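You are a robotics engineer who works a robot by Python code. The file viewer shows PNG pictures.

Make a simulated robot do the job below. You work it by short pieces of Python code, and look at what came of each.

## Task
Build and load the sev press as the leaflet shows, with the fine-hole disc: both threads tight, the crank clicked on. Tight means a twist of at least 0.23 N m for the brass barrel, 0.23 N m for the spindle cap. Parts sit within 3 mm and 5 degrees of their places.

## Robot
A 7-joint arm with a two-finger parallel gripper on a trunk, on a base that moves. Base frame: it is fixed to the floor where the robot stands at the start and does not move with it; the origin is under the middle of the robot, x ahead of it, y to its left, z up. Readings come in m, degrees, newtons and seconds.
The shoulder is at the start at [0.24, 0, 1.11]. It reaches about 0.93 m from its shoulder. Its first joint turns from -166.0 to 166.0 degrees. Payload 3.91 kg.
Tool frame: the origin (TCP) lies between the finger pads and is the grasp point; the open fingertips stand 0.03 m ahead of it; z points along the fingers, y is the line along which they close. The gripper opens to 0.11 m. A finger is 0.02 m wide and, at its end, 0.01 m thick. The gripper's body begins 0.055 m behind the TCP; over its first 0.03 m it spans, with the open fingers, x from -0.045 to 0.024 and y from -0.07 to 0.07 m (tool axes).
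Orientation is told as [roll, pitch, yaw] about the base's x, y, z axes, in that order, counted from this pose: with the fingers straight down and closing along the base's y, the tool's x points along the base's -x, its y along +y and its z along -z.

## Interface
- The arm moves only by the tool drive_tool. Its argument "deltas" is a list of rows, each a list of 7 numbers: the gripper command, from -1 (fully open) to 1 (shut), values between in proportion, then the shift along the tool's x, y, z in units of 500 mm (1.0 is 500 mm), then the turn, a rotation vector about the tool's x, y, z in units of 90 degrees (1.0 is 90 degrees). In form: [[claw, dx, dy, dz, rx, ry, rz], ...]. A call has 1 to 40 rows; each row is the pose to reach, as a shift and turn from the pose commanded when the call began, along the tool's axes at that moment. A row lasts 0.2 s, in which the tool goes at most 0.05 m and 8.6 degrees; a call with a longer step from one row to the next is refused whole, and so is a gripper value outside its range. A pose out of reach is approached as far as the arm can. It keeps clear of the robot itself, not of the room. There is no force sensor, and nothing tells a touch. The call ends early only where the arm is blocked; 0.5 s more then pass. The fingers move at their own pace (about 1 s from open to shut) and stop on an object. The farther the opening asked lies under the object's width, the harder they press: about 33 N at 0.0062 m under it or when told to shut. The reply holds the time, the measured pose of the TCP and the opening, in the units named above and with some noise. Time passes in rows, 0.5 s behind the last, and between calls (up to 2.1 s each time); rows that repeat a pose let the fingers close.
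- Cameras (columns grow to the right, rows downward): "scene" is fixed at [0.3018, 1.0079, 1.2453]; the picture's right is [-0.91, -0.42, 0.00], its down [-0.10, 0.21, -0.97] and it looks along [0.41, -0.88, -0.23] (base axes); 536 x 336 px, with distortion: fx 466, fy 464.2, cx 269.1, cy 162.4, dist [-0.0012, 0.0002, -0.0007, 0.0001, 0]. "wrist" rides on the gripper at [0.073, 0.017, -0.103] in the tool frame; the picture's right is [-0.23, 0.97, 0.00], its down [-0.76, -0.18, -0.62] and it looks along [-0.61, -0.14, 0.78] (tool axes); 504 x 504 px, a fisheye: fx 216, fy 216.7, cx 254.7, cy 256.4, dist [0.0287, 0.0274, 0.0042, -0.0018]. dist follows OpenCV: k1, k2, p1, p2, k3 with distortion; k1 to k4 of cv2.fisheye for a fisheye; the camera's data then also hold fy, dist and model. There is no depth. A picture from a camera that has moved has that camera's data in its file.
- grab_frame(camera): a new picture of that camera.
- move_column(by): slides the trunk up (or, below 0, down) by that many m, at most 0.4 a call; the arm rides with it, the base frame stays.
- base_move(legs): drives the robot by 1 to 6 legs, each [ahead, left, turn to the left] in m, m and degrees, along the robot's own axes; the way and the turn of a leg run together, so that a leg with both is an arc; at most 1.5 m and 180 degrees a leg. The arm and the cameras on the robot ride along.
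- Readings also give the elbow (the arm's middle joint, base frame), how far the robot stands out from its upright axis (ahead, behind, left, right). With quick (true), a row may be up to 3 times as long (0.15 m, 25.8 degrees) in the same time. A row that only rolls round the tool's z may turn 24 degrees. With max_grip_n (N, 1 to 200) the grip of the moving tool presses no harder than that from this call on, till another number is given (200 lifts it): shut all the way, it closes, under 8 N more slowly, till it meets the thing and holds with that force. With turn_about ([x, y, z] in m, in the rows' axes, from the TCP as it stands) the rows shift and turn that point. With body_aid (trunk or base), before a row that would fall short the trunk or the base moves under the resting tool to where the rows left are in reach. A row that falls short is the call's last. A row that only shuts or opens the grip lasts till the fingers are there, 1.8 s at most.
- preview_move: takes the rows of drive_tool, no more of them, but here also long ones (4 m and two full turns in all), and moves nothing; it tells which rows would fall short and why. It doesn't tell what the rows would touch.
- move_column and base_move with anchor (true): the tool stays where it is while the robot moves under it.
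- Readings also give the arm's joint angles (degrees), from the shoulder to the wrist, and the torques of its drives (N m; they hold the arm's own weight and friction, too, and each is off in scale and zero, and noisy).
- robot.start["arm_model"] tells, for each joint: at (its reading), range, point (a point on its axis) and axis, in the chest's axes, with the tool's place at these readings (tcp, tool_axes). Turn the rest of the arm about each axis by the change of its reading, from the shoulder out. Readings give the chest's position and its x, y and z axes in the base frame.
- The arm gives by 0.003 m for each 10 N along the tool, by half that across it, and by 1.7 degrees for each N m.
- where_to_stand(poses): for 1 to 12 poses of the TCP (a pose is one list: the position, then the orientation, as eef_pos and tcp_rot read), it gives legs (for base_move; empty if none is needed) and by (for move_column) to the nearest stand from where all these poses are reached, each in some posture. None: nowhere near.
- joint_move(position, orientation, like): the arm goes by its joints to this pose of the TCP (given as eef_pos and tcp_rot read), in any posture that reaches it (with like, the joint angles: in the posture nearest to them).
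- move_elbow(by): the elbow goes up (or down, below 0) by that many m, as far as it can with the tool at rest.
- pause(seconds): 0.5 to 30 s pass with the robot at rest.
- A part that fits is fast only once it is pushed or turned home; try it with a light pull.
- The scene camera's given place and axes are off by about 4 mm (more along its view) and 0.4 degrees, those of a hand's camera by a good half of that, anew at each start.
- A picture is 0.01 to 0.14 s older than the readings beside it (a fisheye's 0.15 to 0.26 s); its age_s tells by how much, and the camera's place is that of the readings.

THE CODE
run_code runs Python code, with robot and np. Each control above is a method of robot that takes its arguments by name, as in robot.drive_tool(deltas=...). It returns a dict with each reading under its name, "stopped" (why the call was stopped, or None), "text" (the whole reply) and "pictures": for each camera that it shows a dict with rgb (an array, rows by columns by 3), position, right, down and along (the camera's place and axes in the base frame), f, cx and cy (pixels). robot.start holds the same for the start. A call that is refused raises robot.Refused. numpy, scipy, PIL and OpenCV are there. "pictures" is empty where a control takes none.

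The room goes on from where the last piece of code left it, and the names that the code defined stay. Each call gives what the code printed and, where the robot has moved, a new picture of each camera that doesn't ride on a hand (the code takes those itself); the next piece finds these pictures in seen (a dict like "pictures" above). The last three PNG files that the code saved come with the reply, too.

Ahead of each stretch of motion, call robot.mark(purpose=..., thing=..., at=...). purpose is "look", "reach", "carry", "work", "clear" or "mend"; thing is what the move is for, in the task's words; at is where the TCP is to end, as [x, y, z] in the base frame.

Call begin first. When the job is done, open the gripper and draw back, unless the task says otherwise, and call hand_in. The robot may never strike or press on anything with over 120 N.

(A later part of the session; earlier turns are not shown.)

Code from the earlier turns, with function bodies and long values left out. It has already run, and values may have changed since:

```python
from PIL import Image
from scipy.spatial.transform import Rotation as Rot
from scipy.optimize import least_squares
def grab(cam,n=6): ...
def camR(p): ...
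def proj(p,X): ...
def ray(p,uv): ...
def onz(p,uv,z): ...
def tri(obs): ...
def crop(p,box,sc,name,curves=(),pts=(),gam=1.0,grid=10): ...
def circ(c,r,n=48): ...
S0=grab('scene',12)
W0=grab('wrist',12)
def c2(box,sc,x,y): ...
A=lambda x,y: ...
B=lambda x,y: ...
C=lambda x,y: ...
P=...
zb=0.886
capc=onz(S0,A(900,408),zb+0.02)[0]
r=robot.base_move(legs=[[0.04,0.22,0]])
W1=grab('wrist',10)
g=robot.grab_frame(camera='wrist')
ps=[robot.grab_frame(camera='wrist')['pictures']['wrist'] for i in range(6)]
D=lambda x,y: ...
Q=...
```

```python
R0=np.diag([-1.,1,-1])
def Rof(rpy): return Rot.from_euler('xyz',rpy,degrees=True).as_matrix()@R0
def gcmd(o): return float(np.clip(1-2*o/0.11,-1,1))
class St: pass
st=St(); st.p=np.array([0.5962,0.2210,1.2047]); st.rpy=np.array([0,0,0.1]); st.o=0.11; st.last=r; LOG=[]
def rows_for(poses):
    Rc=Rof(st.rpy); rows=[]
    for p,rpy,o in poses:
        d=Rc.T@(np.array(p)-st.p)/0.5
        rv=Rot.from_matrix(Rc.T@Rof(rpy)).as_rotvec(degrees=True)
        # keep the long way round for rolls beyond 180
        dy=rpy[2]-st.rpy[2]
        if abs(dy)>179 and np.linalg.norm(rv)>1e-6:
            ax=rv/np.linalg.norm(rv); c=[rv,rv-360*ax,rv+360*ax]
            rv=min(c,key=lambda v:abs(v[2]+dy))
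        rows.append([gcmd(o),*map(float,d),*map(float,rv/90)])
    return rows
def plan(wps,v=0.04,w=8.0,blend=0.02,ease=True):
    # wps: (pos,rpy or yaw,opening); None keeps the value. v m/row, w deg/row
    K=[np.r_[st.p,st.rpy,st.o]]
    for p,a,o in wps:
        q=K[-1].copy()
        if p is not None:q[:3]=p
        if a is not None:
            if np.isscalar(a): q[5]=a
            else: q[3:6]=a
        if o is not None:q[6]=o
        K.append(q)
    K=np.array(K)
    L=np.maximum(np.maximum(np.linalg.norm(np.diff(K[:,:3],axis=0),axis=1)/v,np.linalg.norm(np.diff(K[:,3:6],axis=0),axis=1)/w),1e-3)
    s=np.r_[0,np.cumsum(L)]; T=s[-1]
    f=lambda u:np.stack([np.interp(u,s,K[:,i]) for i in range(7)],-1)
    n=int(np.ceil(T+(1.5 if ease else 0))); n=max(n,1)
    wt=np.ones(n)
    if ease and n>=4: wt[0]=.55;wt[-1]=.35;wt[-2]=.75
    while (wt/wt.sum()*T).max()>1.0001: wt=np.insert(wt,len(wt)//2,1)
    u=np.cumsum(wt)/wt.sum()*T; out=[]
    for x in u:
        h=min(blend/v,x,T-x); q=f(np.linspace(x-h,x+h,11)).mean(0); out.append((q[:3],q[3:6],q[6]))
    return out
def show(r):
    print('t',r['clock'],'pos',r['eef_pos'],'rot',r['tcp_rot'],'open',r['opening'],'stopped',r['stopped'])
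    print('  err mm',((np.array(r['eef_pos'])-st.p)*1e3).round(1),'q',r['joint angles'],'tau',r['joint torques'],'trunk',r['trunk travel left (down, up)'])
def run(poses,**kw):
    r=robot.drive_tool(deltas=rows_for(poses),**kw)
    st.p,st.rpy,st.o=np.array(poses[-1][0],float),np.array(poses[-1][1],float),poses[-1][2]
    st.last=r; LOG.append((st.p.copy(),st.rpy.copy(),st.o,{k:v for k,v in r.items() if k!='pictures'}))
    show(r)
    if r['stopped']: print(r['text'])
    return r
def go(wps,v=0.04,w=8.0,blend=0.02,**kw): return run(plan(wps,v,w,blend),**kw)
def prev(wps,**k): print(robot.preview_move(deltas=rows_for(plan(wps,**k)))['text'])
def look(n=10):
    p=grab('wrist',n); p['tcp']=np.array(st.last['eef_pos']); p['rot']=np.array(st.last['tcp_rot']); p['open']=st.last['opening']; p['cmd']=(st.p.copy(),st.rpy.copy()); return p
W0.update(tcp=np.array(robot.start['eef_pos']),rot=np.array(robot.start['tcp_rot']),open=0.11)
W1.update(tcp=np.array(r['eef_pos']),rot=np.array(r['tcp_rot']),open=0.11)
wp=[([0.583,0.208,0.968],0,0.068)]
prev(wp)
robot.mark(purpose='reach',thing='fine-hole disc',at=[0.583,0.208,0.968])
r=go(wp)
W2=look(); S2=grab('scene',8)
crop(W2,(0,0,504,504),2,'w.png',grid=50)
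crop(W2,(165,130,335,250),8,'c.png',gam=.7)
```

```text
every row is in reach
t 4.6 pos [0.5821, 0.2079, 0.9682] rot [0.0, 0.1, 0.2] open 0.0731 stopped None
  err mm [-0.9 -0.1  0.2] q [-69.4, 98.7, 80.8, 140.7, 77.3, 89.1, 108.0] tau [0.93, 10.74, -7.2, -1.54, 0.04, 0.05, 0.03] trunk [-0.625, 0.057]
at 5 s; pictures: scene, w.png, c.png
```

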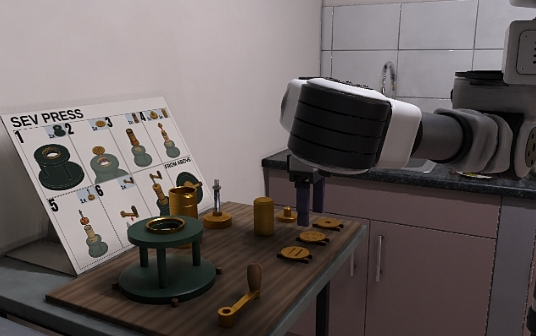

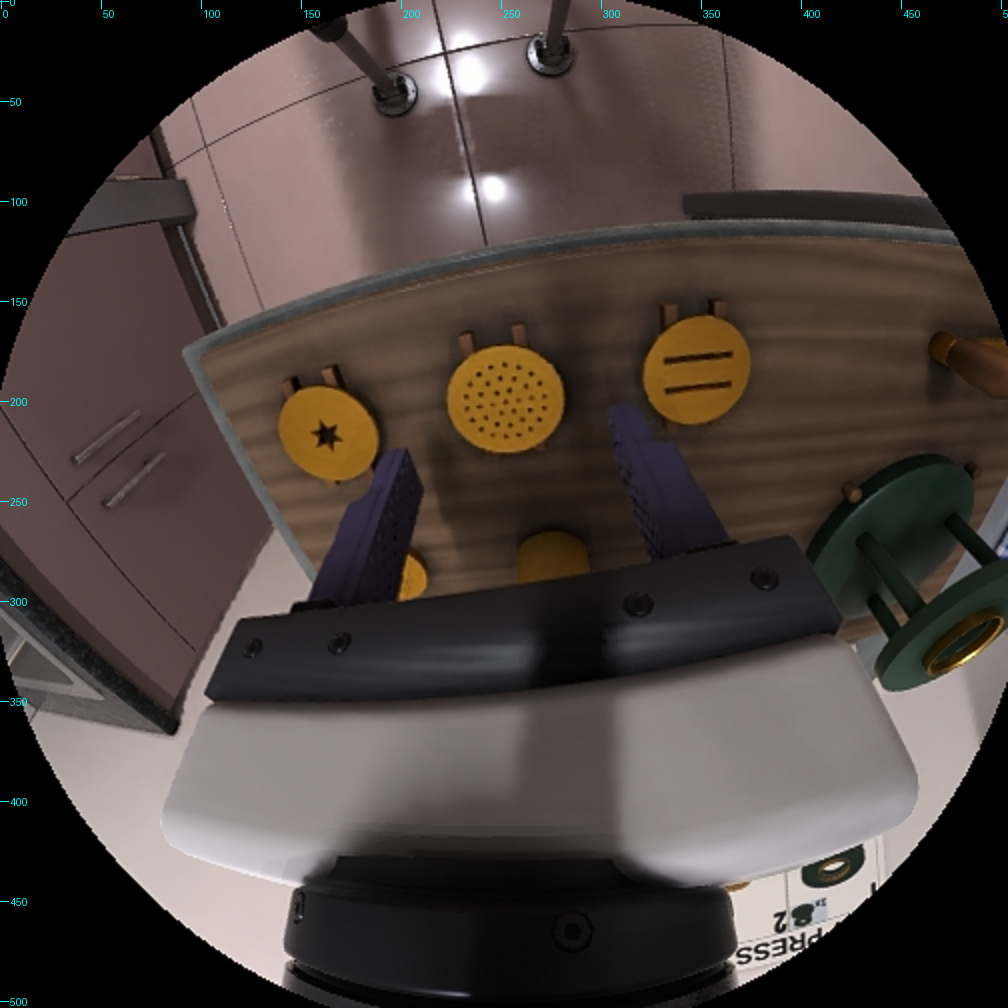

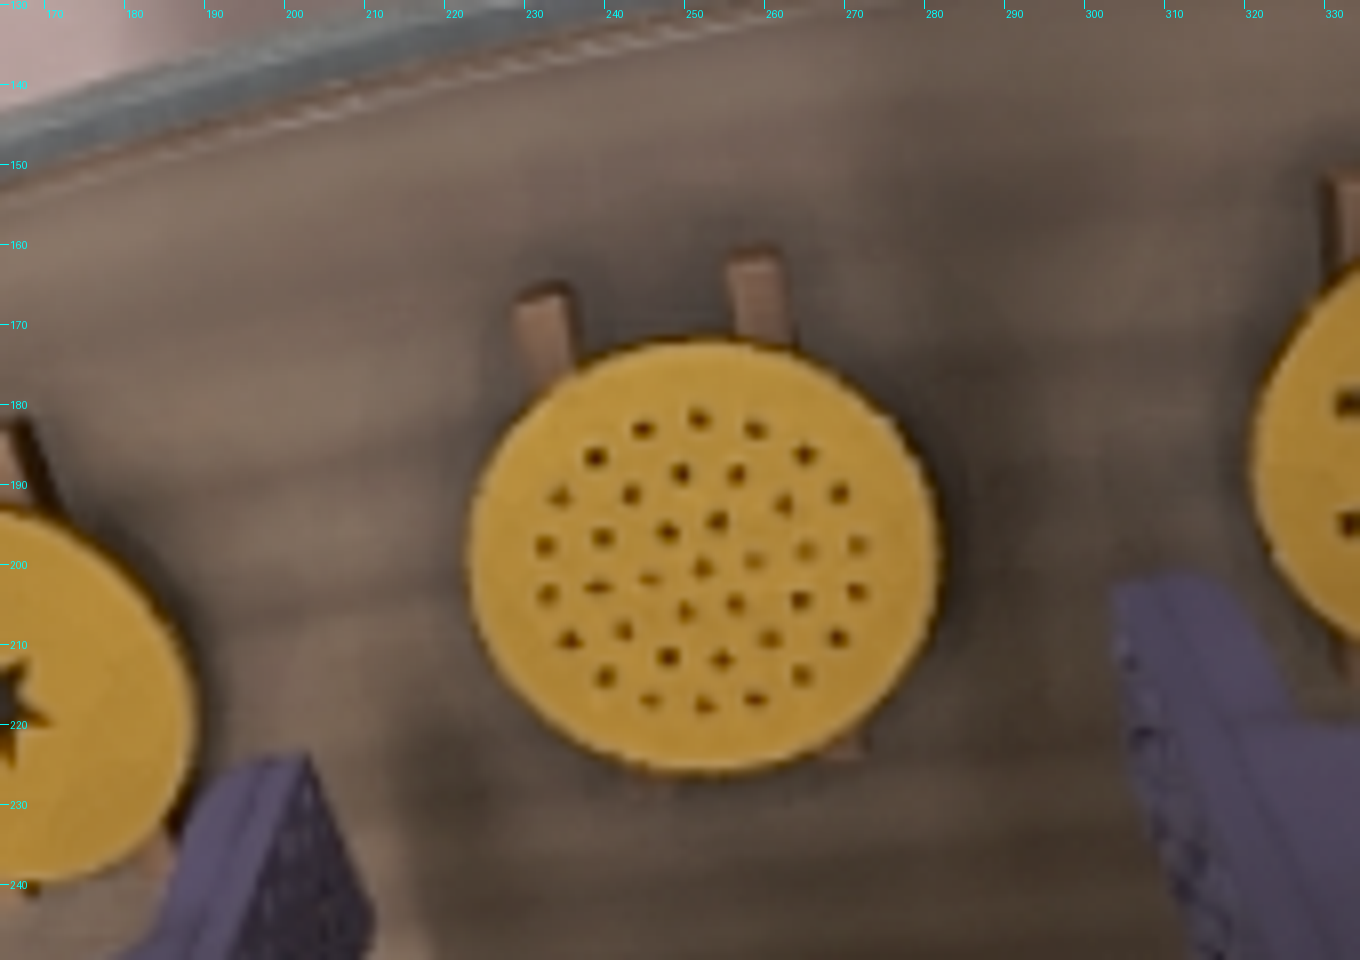

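```python
from scipy.ndimage import map_coordinates, gaussian_filter
def tool2w(p,X): return p['tcp']+np.atleast_2d(X)@Rof(p['rot']).T
def tips(p,o=None):
    o=p['open'] if o is None else o
    return tool2w(p,[[.01,o/2,.03],[-.01,o/2,.03],[.01,-o/2,.03],[-.01,-o/2,.03],[.01,o/2+.01,.03],[.01,-o/2-.01,.03]])
ims=[crop(W1,(320,185,375,240),11,None,[tips(W1)],gam=.6),crop(W1,(150,215,205,270),11,None,[tips(W1)],gam=.6),crop(W2,(290,190,345,245),11,None,[tips(W2),tips(W2,.068)],gam=.6),crop(W2,(170,210,225,265),11,None,[tips(W2),tips(W2,.068)],gam=.6)]
def mosaic(ims,nc,name):
    w=max(i.size[0] for i in ims);h=max(i.size[1] for i in ims);nr=-(-len(ims)//nc)
    M=Image.new('RGB',(w*nc,h*nr))
    for k,i in enumerate(ims):M.paste(i,((k%nc)*w,(k//nc)*h))
    M.save(name)
mosaic(ims,2,'a.png')
for p in (W0,W1,W2):
    R=Rof(p['rot']); print(R.T@(p['position']-p['tcp']), (camR(p)@R).round(4).tolist())
print(tri([(W1,Q['fine']),(W2,c2((165,130),8,703,568))]))
```

```text
[ 0.07187284  0.01562547 -0.1039    ] [[-0.228, 0.9737, 0.0005], [-0.7606, -0.1778, -0.6245], [-0.6079, -0.1428, 0.7811]]
[ 0.0721676   0.01844479 -0.10383235] [[-0.2303, 0.9731, 0.0005], [-0.7611, -0.1798, -0.6232], [-0.6064, -0.1439, 0.782]]
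[ 0.07262843  0.01485298 -0.1029734 ] [[-0.2305, 0.9731, -0.0001], [-0.7617, -0.1805, -0.6223], [-0.6055, -0.1434, 0.7828]]
(array([0.58249859, 0.20664612, 0.90001839]), [array([-1.7,  0.2]), array([ 3.7, -0.4])])
at 5 s; pictures: a.png
```

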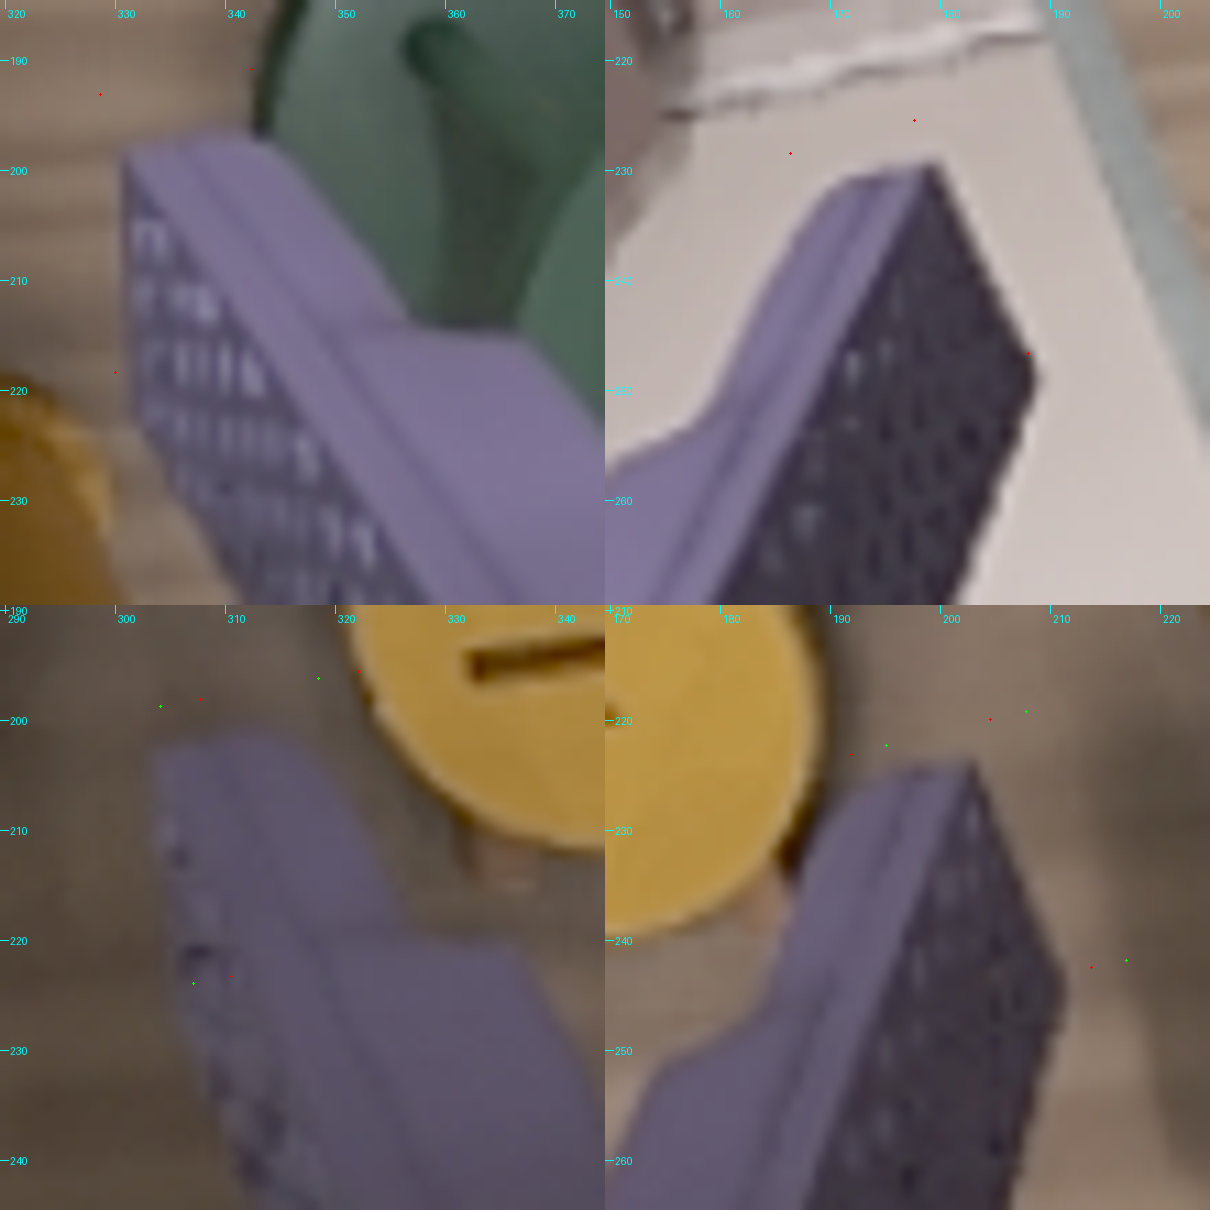

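```python
M0p=np.array([0.073,0.017,-0.103])
M0R=Rot.from_matrix(np.mean([camR(p)@Rof(p['rot']) for p in (W0,W1,W2)],0)).as_matrix()
mount=np.zeros(6); scorr=np.zeros(6)
def wcam(p,m=None,dp=None):
    m=mount if m is None else m; dp=p.get('dp',np.zeros(6)) if dp is None else dp
    R=Rot.from_rotvec(dp[3:]).as_matrix()@Rof(p['rot']); t=p['tcp']+dp[:3]
    Rc=M0R@Rot.from_rotvec(m[3:]).as_matrix()@R.T
    q=dict(p); q.update(position=t+R@(M0p+m[:3]),right=Rc[0],down=Rc[1],along=Rc[2],T=(t,R)); return q
def scam(p,c=None):
    c=scorr if c is None else c
    Rc=camR(S0)@Rot.from_rotvec(c[3:]).as_matrix()
    q=dict(p); q.update(position=S0['position']+c[:3],right=Rc[0],down=Rc[1],along=Rc[2]); return q
def cam(p): return wcam(p) if p['model']=='fisheye' else scam(p)
def lum(p): a=p['rgb'].astype(float); return a@[.3,.59,.11]
def yel(p): a=p['rgb'].astype(float); return (a[...,0]+a[...,1])/2-a[...,2]
def grn(p): a=p['rgb'].astype(float); return a[...,1]-a[...,0]
def edges(q,c,r,F,sign=-1,arcs=((0,360),),win=2.5,thr=4,n=90):
    t=np.linspace(0,360,n,endpoint=False); keep=np.zeros(n,bool)
    for a,b in arcs: keep|=((t-a)%360)<=(b-a)
    t=np.radians(t[keep]); e=np.stack([np.cos(t),np.sin(t),0*t],1); tg=np.stack([-np.sin(t),np.cos(t),0*t],1)
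    u=proj(q,c+r*e); du=(proj(q,c+(r+1e-4)*e)-u)/1e-4; tu=proj(q,c+r*e+1e-4*tg)-u
    nn=np.stack([tu[:,1],-tu[:,0]],1); nn/=np.linalg.norm(nn,axis=1)[:,None]; nn*=np.sign((nn*du).sum(1))[:,None]
    sc=(nn*du).sum(1); s=np.arange(-win-.5,win+.51,.1)
    pts=u[:,None]+s[None,:,None]*nn[:,None]
    pr=map_coordinates(F,[pts[...,1],pts[...,0]],order=3,mode='nearest')
    g=(pr[:,10:]-pr[:,:-10]); g=np.abs(g) if sign==0 else g*sign; sm=s[5:-5]; i=g.argmax(1)
    ok=(g.max(1)>thr)&(i>0)&(i<len(sm)-1)
    return (u+sm[i][:,None]*nn)[ok],sc[ok]
def cres(q,E,c,r): 
    X=onz(q,E[0],c[2]); return (np.linalg.norm(X[:,:2]-c[:2],axis=1)-r)*E[1]
def fitc(q,c,r,F,sign=-1,arcs=((0,360),),wins=(5,2.5,1.5),fixr=False,freez=False,thr=4):
    c=np.array(c,float)
    for win in wins:
        E=edges(q,c,r,F,sign,arcs,win,thr)
        if freez:
            o=least_squares(lambda x:cres(q,E,x,r),c,loss='soft_l1',f_scale=.3,x_scale=1e-3); c=o.x
        else:
            o=least_squares(lambda x:cres(q,E,np.r_[x[:2],c[2]],r if fixr else x[2]),np.r_[c[:2],r],loss='soft_l1',f_scale=.3,x_scale=1e-3); c[:2]=o.x[:2]; r=r if fixr else o.x[2]
    return c,r,E,np.median(np.abs(o.fun))
CIR={'star':[.578,.123,.896,.0255],'fine':[.583,.208,.896,.0255],'slot':[.586,.294,.896,.0255],'plate':[.738,.458,.979,.058]}
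V={'W0':W0,'W1':W1,'W2':W2,'S':S0}
OBS=[];ims=[]
for vn,p in V.items():
    q=cam(p)
    for k in ('star','fine','slot'):
        c,r_,E,e=fitc(q,CIR[k][:3],CIR[k][3],lum(p))
        print(vn,k,c.round(4),round(r_,4),len(E[0]),round(e,2)); OBS.append((vn,k,E))
        u=proj(q,c)[0].astype(int); h=35 if vn=='W2' else 18
        ims.append(crop(q,(u[0]-h,u[1]-h,u[0]+h,u[1]+h),5 if vn=='W2' else 10,None,pts=E[0][::2],grid=0))
mosaic(ims,3,'a.png')
```

```text
W0 star [0.5776 0.1224 0.896 ] 0.0253 90 0.1
W0 fine [0.5828 0.2083 0.896 ] 0.0253 89 0.1
W0 slot [0.585  0.2942 0.896 ] 0.0253 89 0.09
W1 star [0.5781 0.1221 0.896 ] 0.0253 90 0.09
W1 fine [0.5832 0.2078 0.896 ] 0.0253 90 0.1
W1 slot [0.5856 0.2935 0.896 ] 0.0253 90 0.09
W2 star [0.5787 0.1178 0.896 ] 0.0257 90 0.11
W2 fine [0.5839 0.2051 0.896 ] 0.0257 90 0.1
W2 slot [0.5863 0.2924 0.896 ] 0.0258 90 0.1
S star [0.5791 0.1135 0.896 ] 0.0305 70 0.4
S fine [0.5809 0.2008 0.896 ] 0.0249 85 0.15
S slot [0.5837 0.2854 0.896 ] 0.0251 90 0.1
at 5 s; pictures: a.png
```

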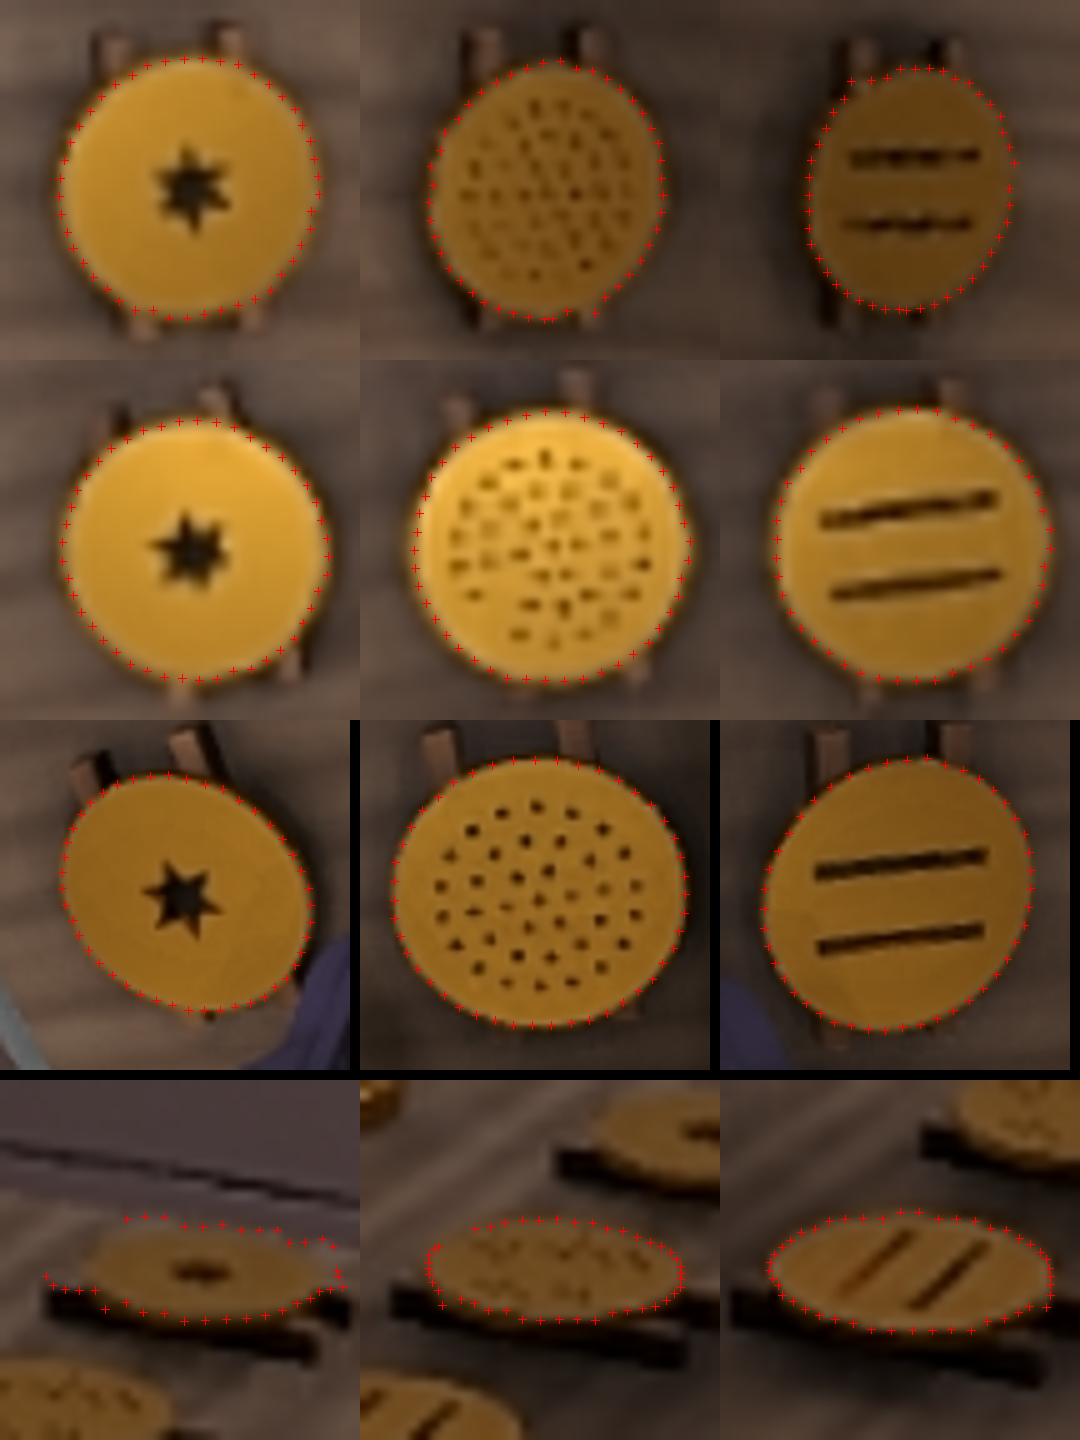

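```python
OBS=[o for o in OBS if not(o[0]=='S' and o[1]=='star')]
# point observations
PT={}
def addp(k,vn,uv): PT.setdefault(k,[]).append((vn,np.array(uv,float)))
for k in ('knob','dough','barrel','ring','peg1','peg2','hub'):
    addp(k,'S',P[k][0]);addp(k,'W0',P[k][1]);addp(k,'W1',Q[k])
addp('peg1','W2',[425.8,246.2]);addp('peg2','W2',[486.5,234.3])
addp('starc','S',P['star'][0]);addp('starc','W0',P['star'][1]);addp('starc','W1',Q['star']);addp('starc','W2',[163.0,217.8])
FT=[('W1',1,1,(330.7,198.0)),('W1',-1,1,(331.7,222.8)),('W1',1,-1,(179.6,229.0)),('W1',-1,-1,(189.2,248.8)),
    ('W2',1,1,(303.2,202.2)),('W2',1,-1,(203.0,223.6)),('W2',-1,-1,(211.8,245.0))]
def BA(verbose=True):
    global mount,scorr,hw
    vs=[v for v in V if V[v]['model']=='fisheye']; ck=sorted({o[1] for o in OBS}); pk=list(PT)
    x0=np.r_[mount,scorr,0.01,0,np.concatenate([V[v].get('dp',np.zeros(6)) for v in vs]),np.concatenate([CIR[k] for k in ck]),np.concatenate([tri([(cam(V[v]),uv) for v,uv in PT[k]])[0] for k in pk])]
    def un(x):
        i=14;dp={v:x[i+6*j:i+6*j+6] for j,v in enumerate(vs)};i+=6*len(vs)
        cs={k:x[i+4*j:i+4*j+4] for j,k in enumerate(ck)};i+=4*len(ck)
        ps={k:x[i+3*j:i+3*j+3] for j,k in enumerate(pk)}
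        qs={v:(wcam(V[v],x[:6],dp[v]) if v in dp else scam(V[v],x[6:12])) for v in V}
        return dp,cs,ps,qs
    def f(x,det=False):
        dp,cs,ps,qs=un(x); R=[x[:3]/.003,x[3:6]/np.radians(.35),x[6:9]/.005,x[9:12]/np.radians(.4),[(x[12]-.01)/.0007,x[13]/.002]]
        for v in vs: R+=[dp[v][:3]/.0005,dp[v][3:]/np.radians(.08)]
        for v,k,E in OBS:
            e=cres(qs[v],E,cs[k][:3],cs[k][3]); R.append(e/.15*np.sqrt(6/len(e)))
            if det: print(v,k,round(e.mean(),2),round(e.std(),2),end=' | ')
        for k in pk:
            for v,uv in PT[k]:
                e=proj(qs[v],ps[k])[0]-uv; R.append(e/.4)
                if det and np.abs(e).max()>.5: print(v,k,e.round(1),end=' | ')
        for v,sx,sy,uv in FT:
            t,Rr=qs[v]['T']; o=V[v]['open']+(x[13] if v=='W2' else 0)
            e=proj(qs[v],t+Rr@[sx*x[12],sy*o/2,.03])[0]-uv; R.append(e/.4)
            if det: print('ft',v,e.round(1),end=' | ')
        return np.concatenate(R)
    o=least_squares(f,x0,x_scale=1e-3,loss='soft_l1',f_scale=2); x=o.x
    sd=np.sqrt(np.diag(np.linalg.inv(o.jac.T@o.jac)))
    dp,cs,ps,qs=un(x); mount,scorr,hw=x[:6].copy(),x[6:12].copy(),x[12]
    for v in vs: V[v]['dp']=dp[v].copy()
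    for k in ck: CIR[k]=cs[k].copy()
    if verbose: f(x,True)
    print('\nmount',(mount[:3]*1e3).round(2),np.degrees(mount[3:]).round(2),'sd',(sd[:3]*1e3).round(2),np.degrees(sd[3:6]).round(2),'hw',x[12:14].round(4))
    print('scene',(scorr[:3]*1e3).round(1),np.degrees(scorr[3:]).round(2))
    for v in vs: print(v,(dp[v][:3]*1e3).round(2),np.degrees(dp[v][3:]).round(2),end='; ')
    print(); _,csd,_,_=un(sd)
    for k in ck: print(k,cs[k].round(4),(csd[k]*1e3).round(2))
    for k in pk: print(k,ps[k].round(4))
    return ps
PS=BA()
```

```text
W0 star -0.02 0.15 | W0 fine 0.01 0.17 | W0 slot -0.0 0.2 | W1 star 0.04 0.15 | W1 fine 0.0 0.15 | W1 slot -0.0 0.12 | W2 star -0.0 0.17 | W2 fine 0.02 0.18 | W2 slot 0.02 0.15 | S fine -0.06 0.37 | S slot -0.04 0.2 | S peg2 [0.5 0.8] | W0 peg2 [0.2 0.6] | W2 peg2 [0.3 0.6] | ft W1 [-0.1 -0.1] | ft W1 [-0.1 -0.6] | ft W1 [-0.1  0.1] | ft W1 [0.3 0.7] | ft W2 [0.1 0.3] | ft W2 [-0.1 -0.3] | ft W2 [ 0.1 -0.1] | 
mount [2.03 0.69 0.71] [-0.12  0.07  0.18] sd [0.43 0.39 0.44] [0.12 0.14 0.12] hw [ 0.0097 -0.0014]
scene [ 3.5 -2.7 -4.1] [ 0.41 -0.42 -0.12]
W0 [0.38 0.26 0.18] [ 0.04 -0.04 -0.02]; W1 [-0.6  -0.74  0.18] [-0.12  0.07  0.01]; W2 [ 0.12  0.41 -0.33] [ 0.08 -0.03 -0.01]; 
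fine [0.5801 0.2067 0.9001 0.025 ] [0.61 0.51 0.93 0.08]
slot [0.5822 0.2915 0.9001 0.025 ] [0.65 0.59 0.95 0.08]
star [0.5754 0.1218 0.9001 0.025 ] [0.62 0.51 0.89 0.08]
knob [0.6699 0.1155 0.9163]
dough [0.6808 0.2101 0.959 ]
barrel [0.8007 0.3137 0.9916]
ring [0.7332 0.4564 0.9841]
peg1 [0.6733 0.3994 0.8963]
peg2 [0.6767 0.5143 0.8964]
hub [0.5884 0.5219 0.9071]
starc [0.5754 0.1221 0.9005]
at 5 s; pictures: none, as the robot has not moved
```

```python
robot.mark(purpose='reach',thing='fine-hole disc',at=[0.5807,0.2066,0.9275])
r=go([([0.5807,0.2066,0.945],0,0.062),([0.5807,0.2066,0.9275],0,0.062)],v=0.02,blend=0.008)
W3=look(); S3=grab('scene',8); V['W3']=W3
q=cam(W3)
c,r_,E,e=fitc(q,CIR['fine'][:3],0.025,lum(W3),arcs=((-70,70),(110,250)),freez=True); print(c.round(4),r_,e,'rel',(c-q['T'][0]).round(4))
crop(q,(180,165,330,275),8,'c.png',[tips(W3)],pts=E[0],gam=.7)
crop(S3,(275,205,345,260),14,'b.png',gam=.6)
```

```text
t 5.8 pos [0.5796, 0.2057, 0.9286] rot [0.0, 0.2, 0.0] open 0.0628 stopped None
  err mm [-1.1 -0.9  1.1] q [-68.7, 96.4, 87.9, 142.0, 84.2, 86.3, 106.8] tau [1.22, 10.96, -7.15, -1.06, 0.07, 0.0, 0.04] trunk [-0.625, 0.057]
[0.5791 0.2059 0.9002] 0.025 0.10230858160378288 rel [-0.0005  0.0002 -0.0284]
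at 6 s; pictures: scene, c.png, b.png
```

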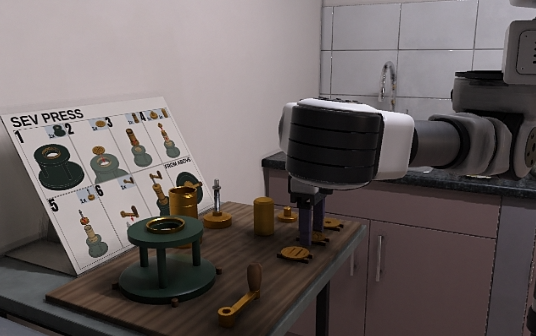

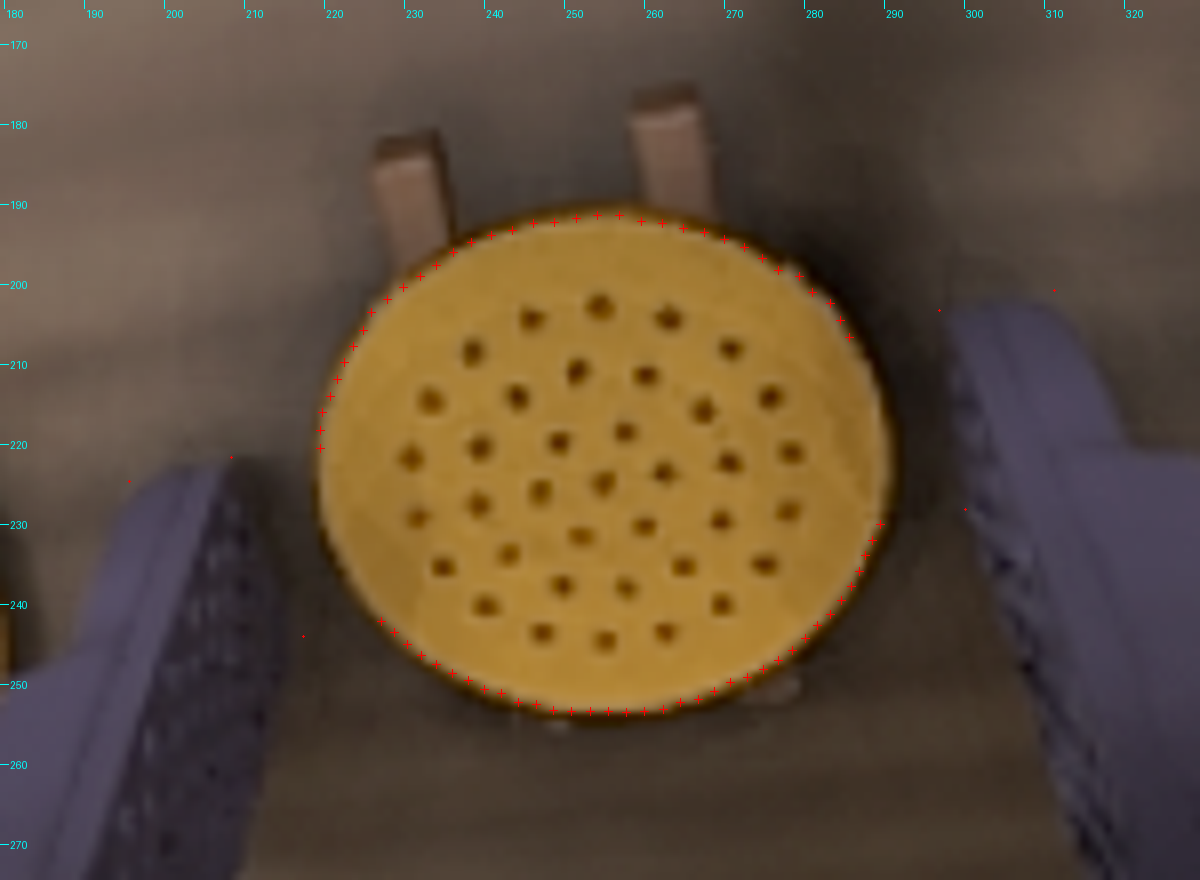

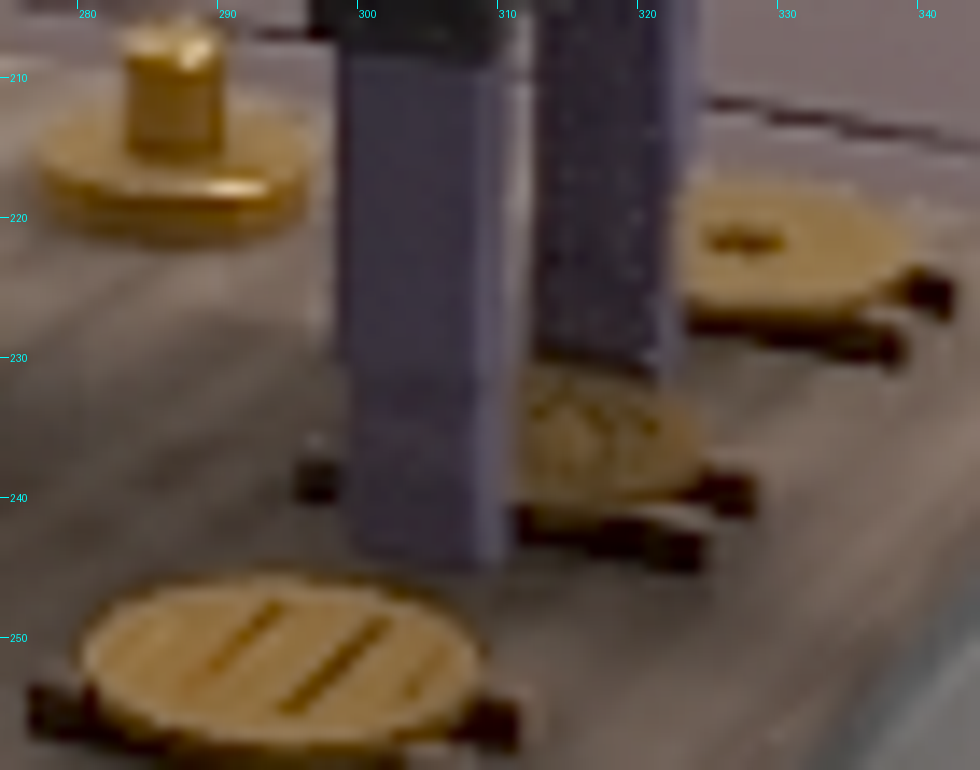

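```python
qs=cam(S3); o=0.0628
T=tool2w(W3,[[x,y,.03] for x in np.linspace(-.01,.01,7) for y in (o/2+.01,-o/2)])
crop(qs,(290,220,335,255),24,'b.png',[T,circ(c,.025),circ(c-[0,0,.004],.025)],gam=.5)
crop(cam(S0),(290,220,335,255),24,'a.png',[circ(c,.025),circ(c-[0,0,.004],.025)],gam=.5)
```

```text
at 6 s; pictures: b.png, a.png
```

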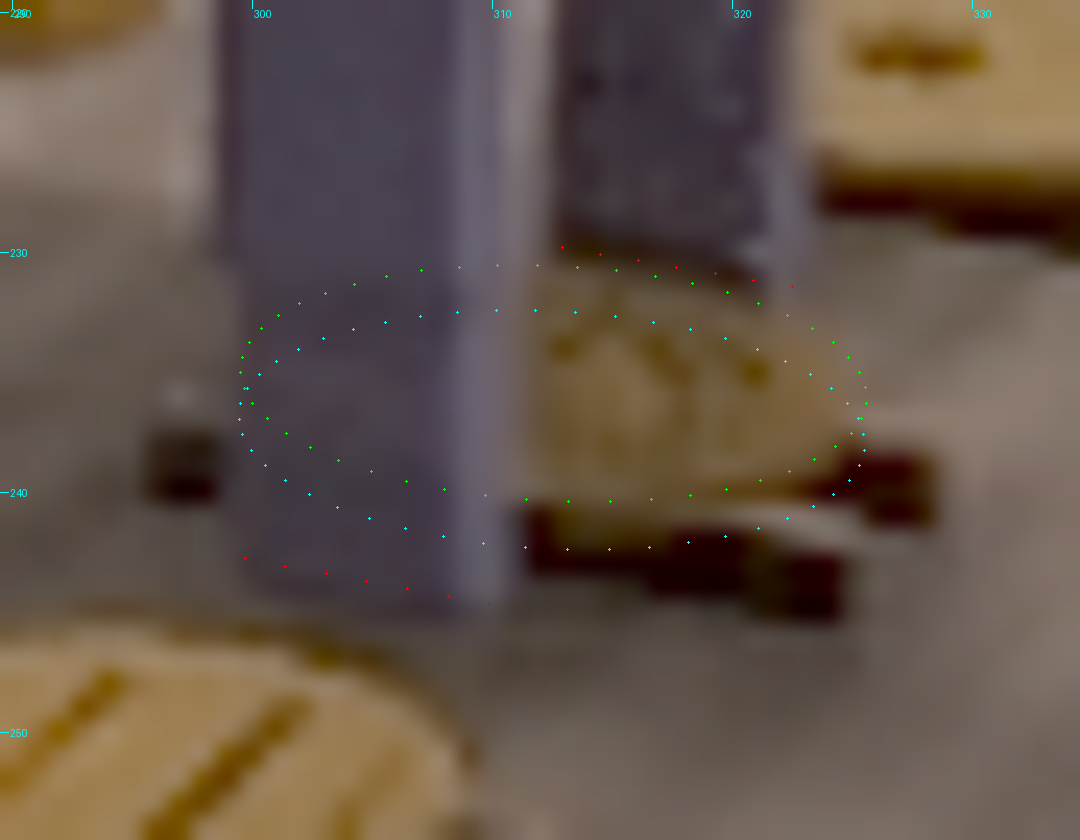

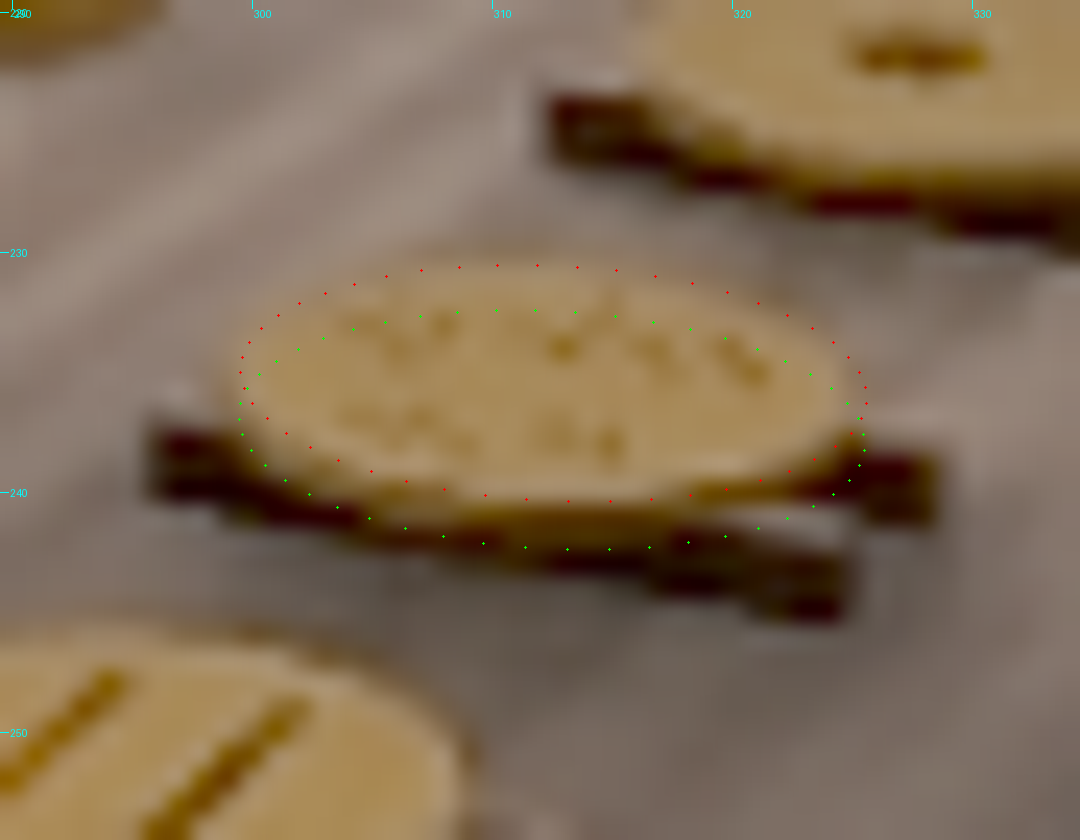

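```python
def grip(o,n=None,p=None):
    kw={} if n is None else {'max_grip_n':n}
    return run([(st.p if p is None else np.array(p),st.rpy,o)],**kw)
robot.mark(purpose='reach',thing='fine-hole disc',at=[0.5805,0.2067,0.9267])
pp=np.array([0.5805,0.2067,0.9267])
r=run([(pp,st.rpy,0.0),(pp,st.rpy,0.0)],max_grip_n=8)
W4=look(); q=cam(W4)
c,r_,E,e=fitc(q,c,0.025,lum(W4),arcs=((-60,60),(120,240)),freez=True); print(c.round(4),r_,e,'rel',(c-q['T'][0]).round(4))
crop(q,(180,165,330,275),8,'c.png',[tips(W4)],pts=E[0],gam=.7)
```

```text
t 7.6 pos [0.5805, 0.2052, 0.9267] rot [0.0, 0.2, 0.0] open 0.049 stopped None
  err mm [ 0.  -1.5  0. ] q [-68.6, 96.4, 88.1, 141.9, 84.4, 86.2, 106.8] tau [0.61, 11.08, -7.47, -0.76, -0.04, 0.08, 0.08] trunk [-0.625, 0.057]
[0.5797 0.2049 0.9003] 0.025 0.10557966528329249 rel [-0.0008 -0.0003 -0.0264]
at 8 s; pictures: scene, c.png
```

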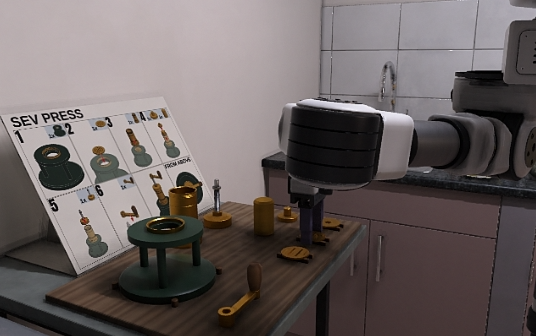

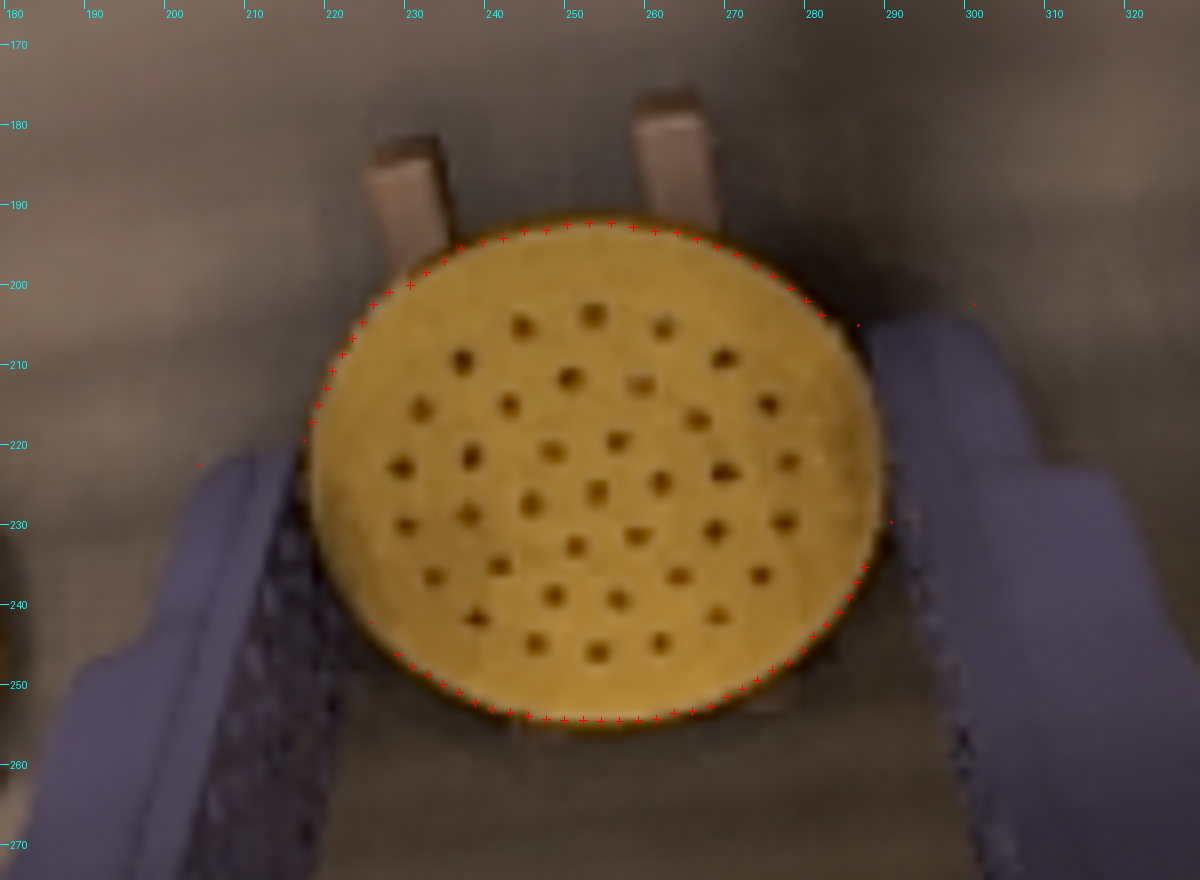

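```python
discT=Rof(W4['rot']).T@(c-q['T'][0]); print(discT)
wp=[([0.5805,0.2067,0.985],0,None),([0.63,0.30,1.06],45,None),([0.7335,0.4565,1.062],128,None)]
prev(wp)
robot.mark(purpose='carry',thing='fine-hole disc',at=[0.7335,0.4565,1.062])
r=go(wp,v=0.03,blend=0.03)
W5=look(); S5=grab('scene',8); q=cam(W5)
crop(q,(0,0,504,504),2,'w.png',grid=50)
crop(q,(180,125,330,275),8,'c.png',[circ([0.7332,0.4564,0.9841],.028)],gam=.7)
```

```text
[ 0.00072454 -0.00034646  0.02638178]
every row is in reach
t 12.1 pos [0.7348, 0.4565, 1.0626] rot [0.1, 0.0, 127.9] open 0.049 stopped None
  err mm [ 1.3 -0.   0.6] q [-78.2, 111.1, 85.6, 95.7, 68.4, 92.1, 33.5] tau [-0.2, 14.97, -9.5, -2.38, 0.08, -0.04, 0.03] trunk [-0.625, 0.057]
at 12 s; pictures: scene, w.png, c.png
```

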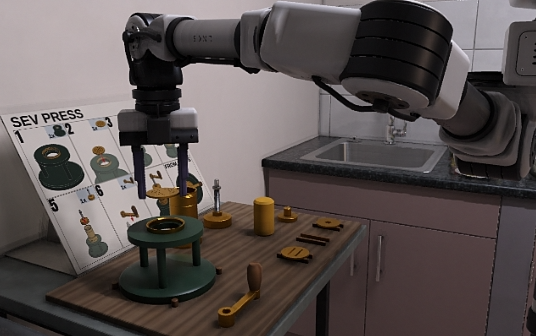

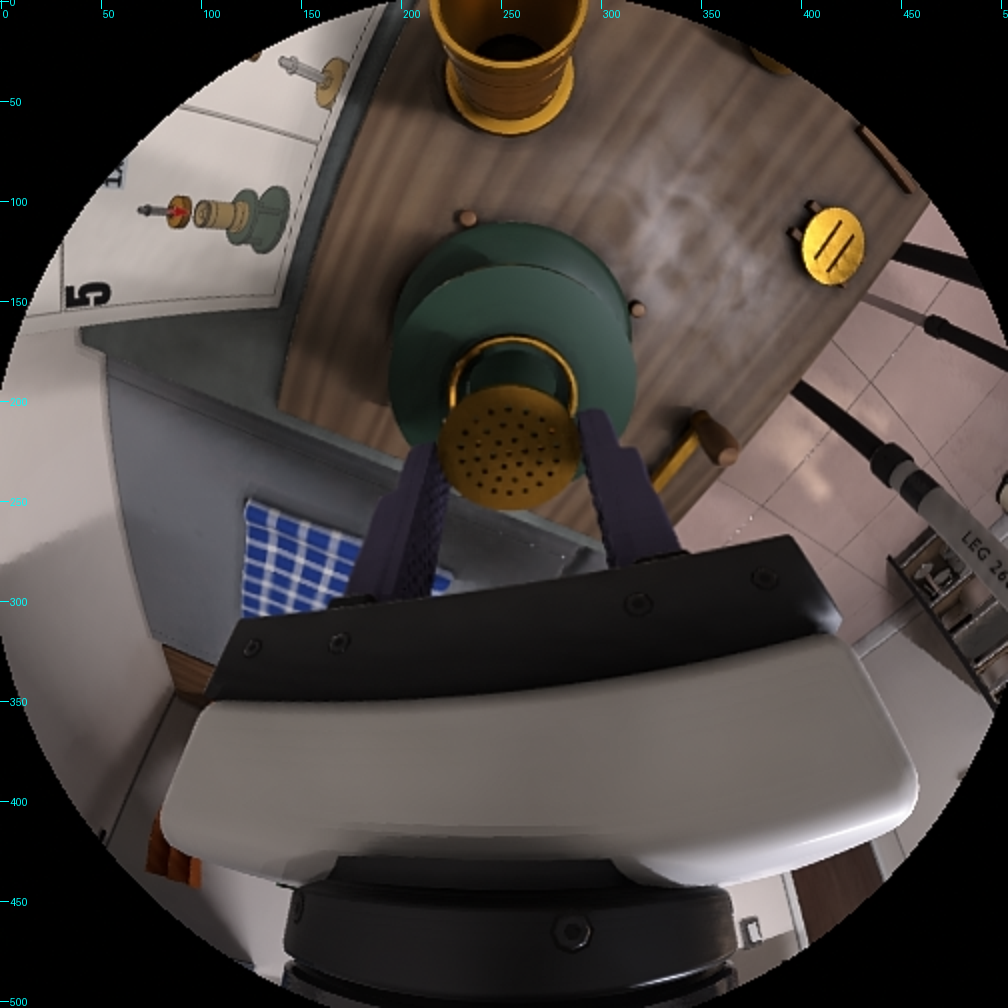

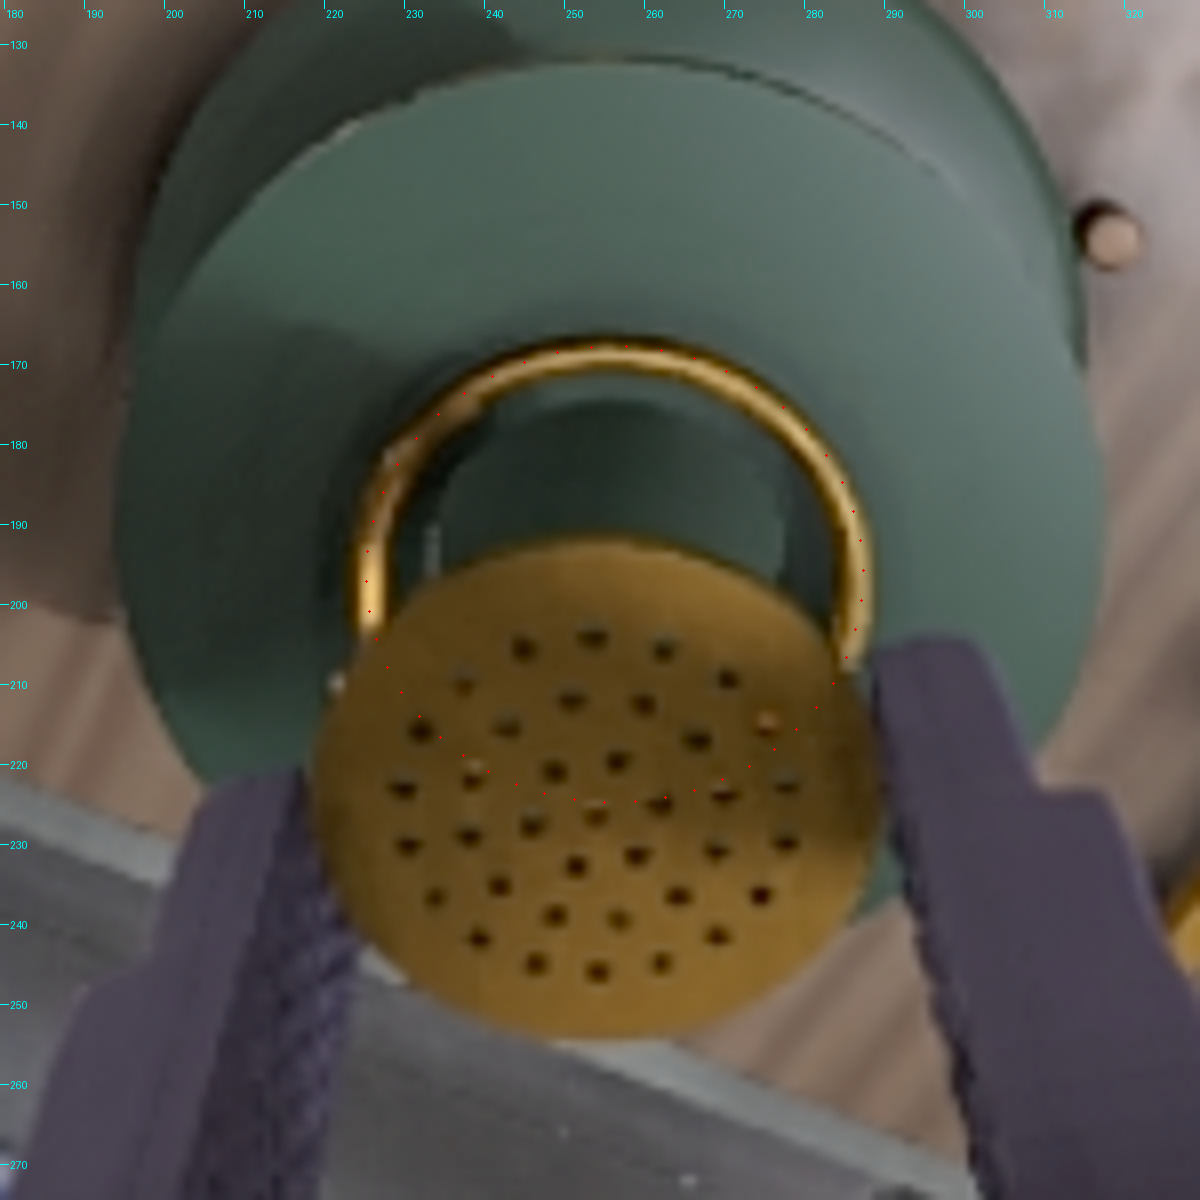

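```python
V['W5']=W5; V['S5']=S5
def redn(p): a=p['rgb'].astype(float); return a[...,0]-a[...,2]
def ridge(q,c,r,F,arcs=((0,360),),win=3,n=90):
    t=np.linspace(0,360,n,endpoint=False); keep=np.zeros(n,bool)
    for a,b in arcs: keep|=((t-a)%360)<=(b-a)
    t=np.radians(t[keep]); e=np.stack([np.cos(t),np.sin(t),0*t],1); tg=np.stack([-np.sin(t),np.cos(t),0*t],1)
    u=proj(q,c+r*e); du=(proj(q,c+(r+1e-4)*e)-u)/1e-4; tu=proj(q,c+r*e+1e-4*tg)-u
    nn=np.stack([tu[:,1],-tu[:,0]],1); nn/=np.linalg.norm(nn,axis=1)[:,None]; nn*=np.sign((nn*du).sum(1))[:,None]
    s=np.arange(-win,win+.01,.05); pts=u[:,None]+s[None,:,None]*nn[:,None]
    pr=map_coordinates(gaussian_filter(F,.7),[pts[...,1],pts[...,0]],order=3,mode='nearest'); i=pr.argmax(1); ok=(i>0)&(i<len(s)-1)
    return (u+s[i][:,None]*nn)[ok],(nn*du).sum(1)[ok]
CIR['ringtop']=np.array([0.7332,0.4564,0.9841,.0276]); CIR['plate']=np.array([0.7332,0.4564,0.978,.057])
ims=[];new=[]
for vn,arcs in (('W1',((0,360),)),('W5',((215,400),)),('S',((0,360),))):
    q=cam(V[vn]); E=ridge(q,CIR['ringtop'][:3],.0276,lum(V[vn]),arcs,win=2); new.append((vn,'ringtop',E))
    u=proj(q,CIR['ringtop'][:3])[0].astype(int);h=70 if vn=='W5' else 45
    pa={'W1':((-10,130),),'W5':((15,75),(180,235),(290,330)),'S':((60,190),(-20,30))}[vn]
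    c_,r_,E2,e=fitc(q,CIR['plate'][:3],.057,lum(V[vn]),sign=0,arcs=pa,wins=(2.5,1.5),thr=2); print(vn,c_.round(4),round(r_,4),e)
    o=least_squares(lambda x:cres(q,E,np.r_[x[:2],.9841],x[2]),[.733,.456,.0276],loss='soft_l1',f_scale=.3,x_scale=1e-3);print(' ring',o.x.round(4),np.median(abs(o.fun)))
    ims.append(crop(q,(u[0]-h,u[1]-h,u[0]+h,u[1]+h),5 if vn=='W5' else 8,None,pts=np.r_[E[0][::2],E2[0]],grid=0,gam=.7))
qs=cam(S5); tc=tool2w(W5,discT)[0]
ims.append(crop(qs,(120,165,210,255),8,None,[circ(tc,.025),circ(CIR['ringtop'][:3],.0276),tips(W5)],gam=.6))
mosaic(ims,2,'a.png')
```

```text
W1 [0.7337 0.456  0.978 ] 0.0578 0.10272359093539722
 ring [0.7342 0.4562 0.0272] 0.13371401424108592
W5 [0.7332 0.4574 0.978 ] 0.0584 0.2394011700510793
 ring [0.733  0.457  0.0277] 0.20135264967586344
S [0.7321 0.4587 0.978 ] 0.0562 0.10599080751864699
 ring [0.733  0.4557 0.0274] 0.21938093577268142
at 12 s; pictures: a.png
```

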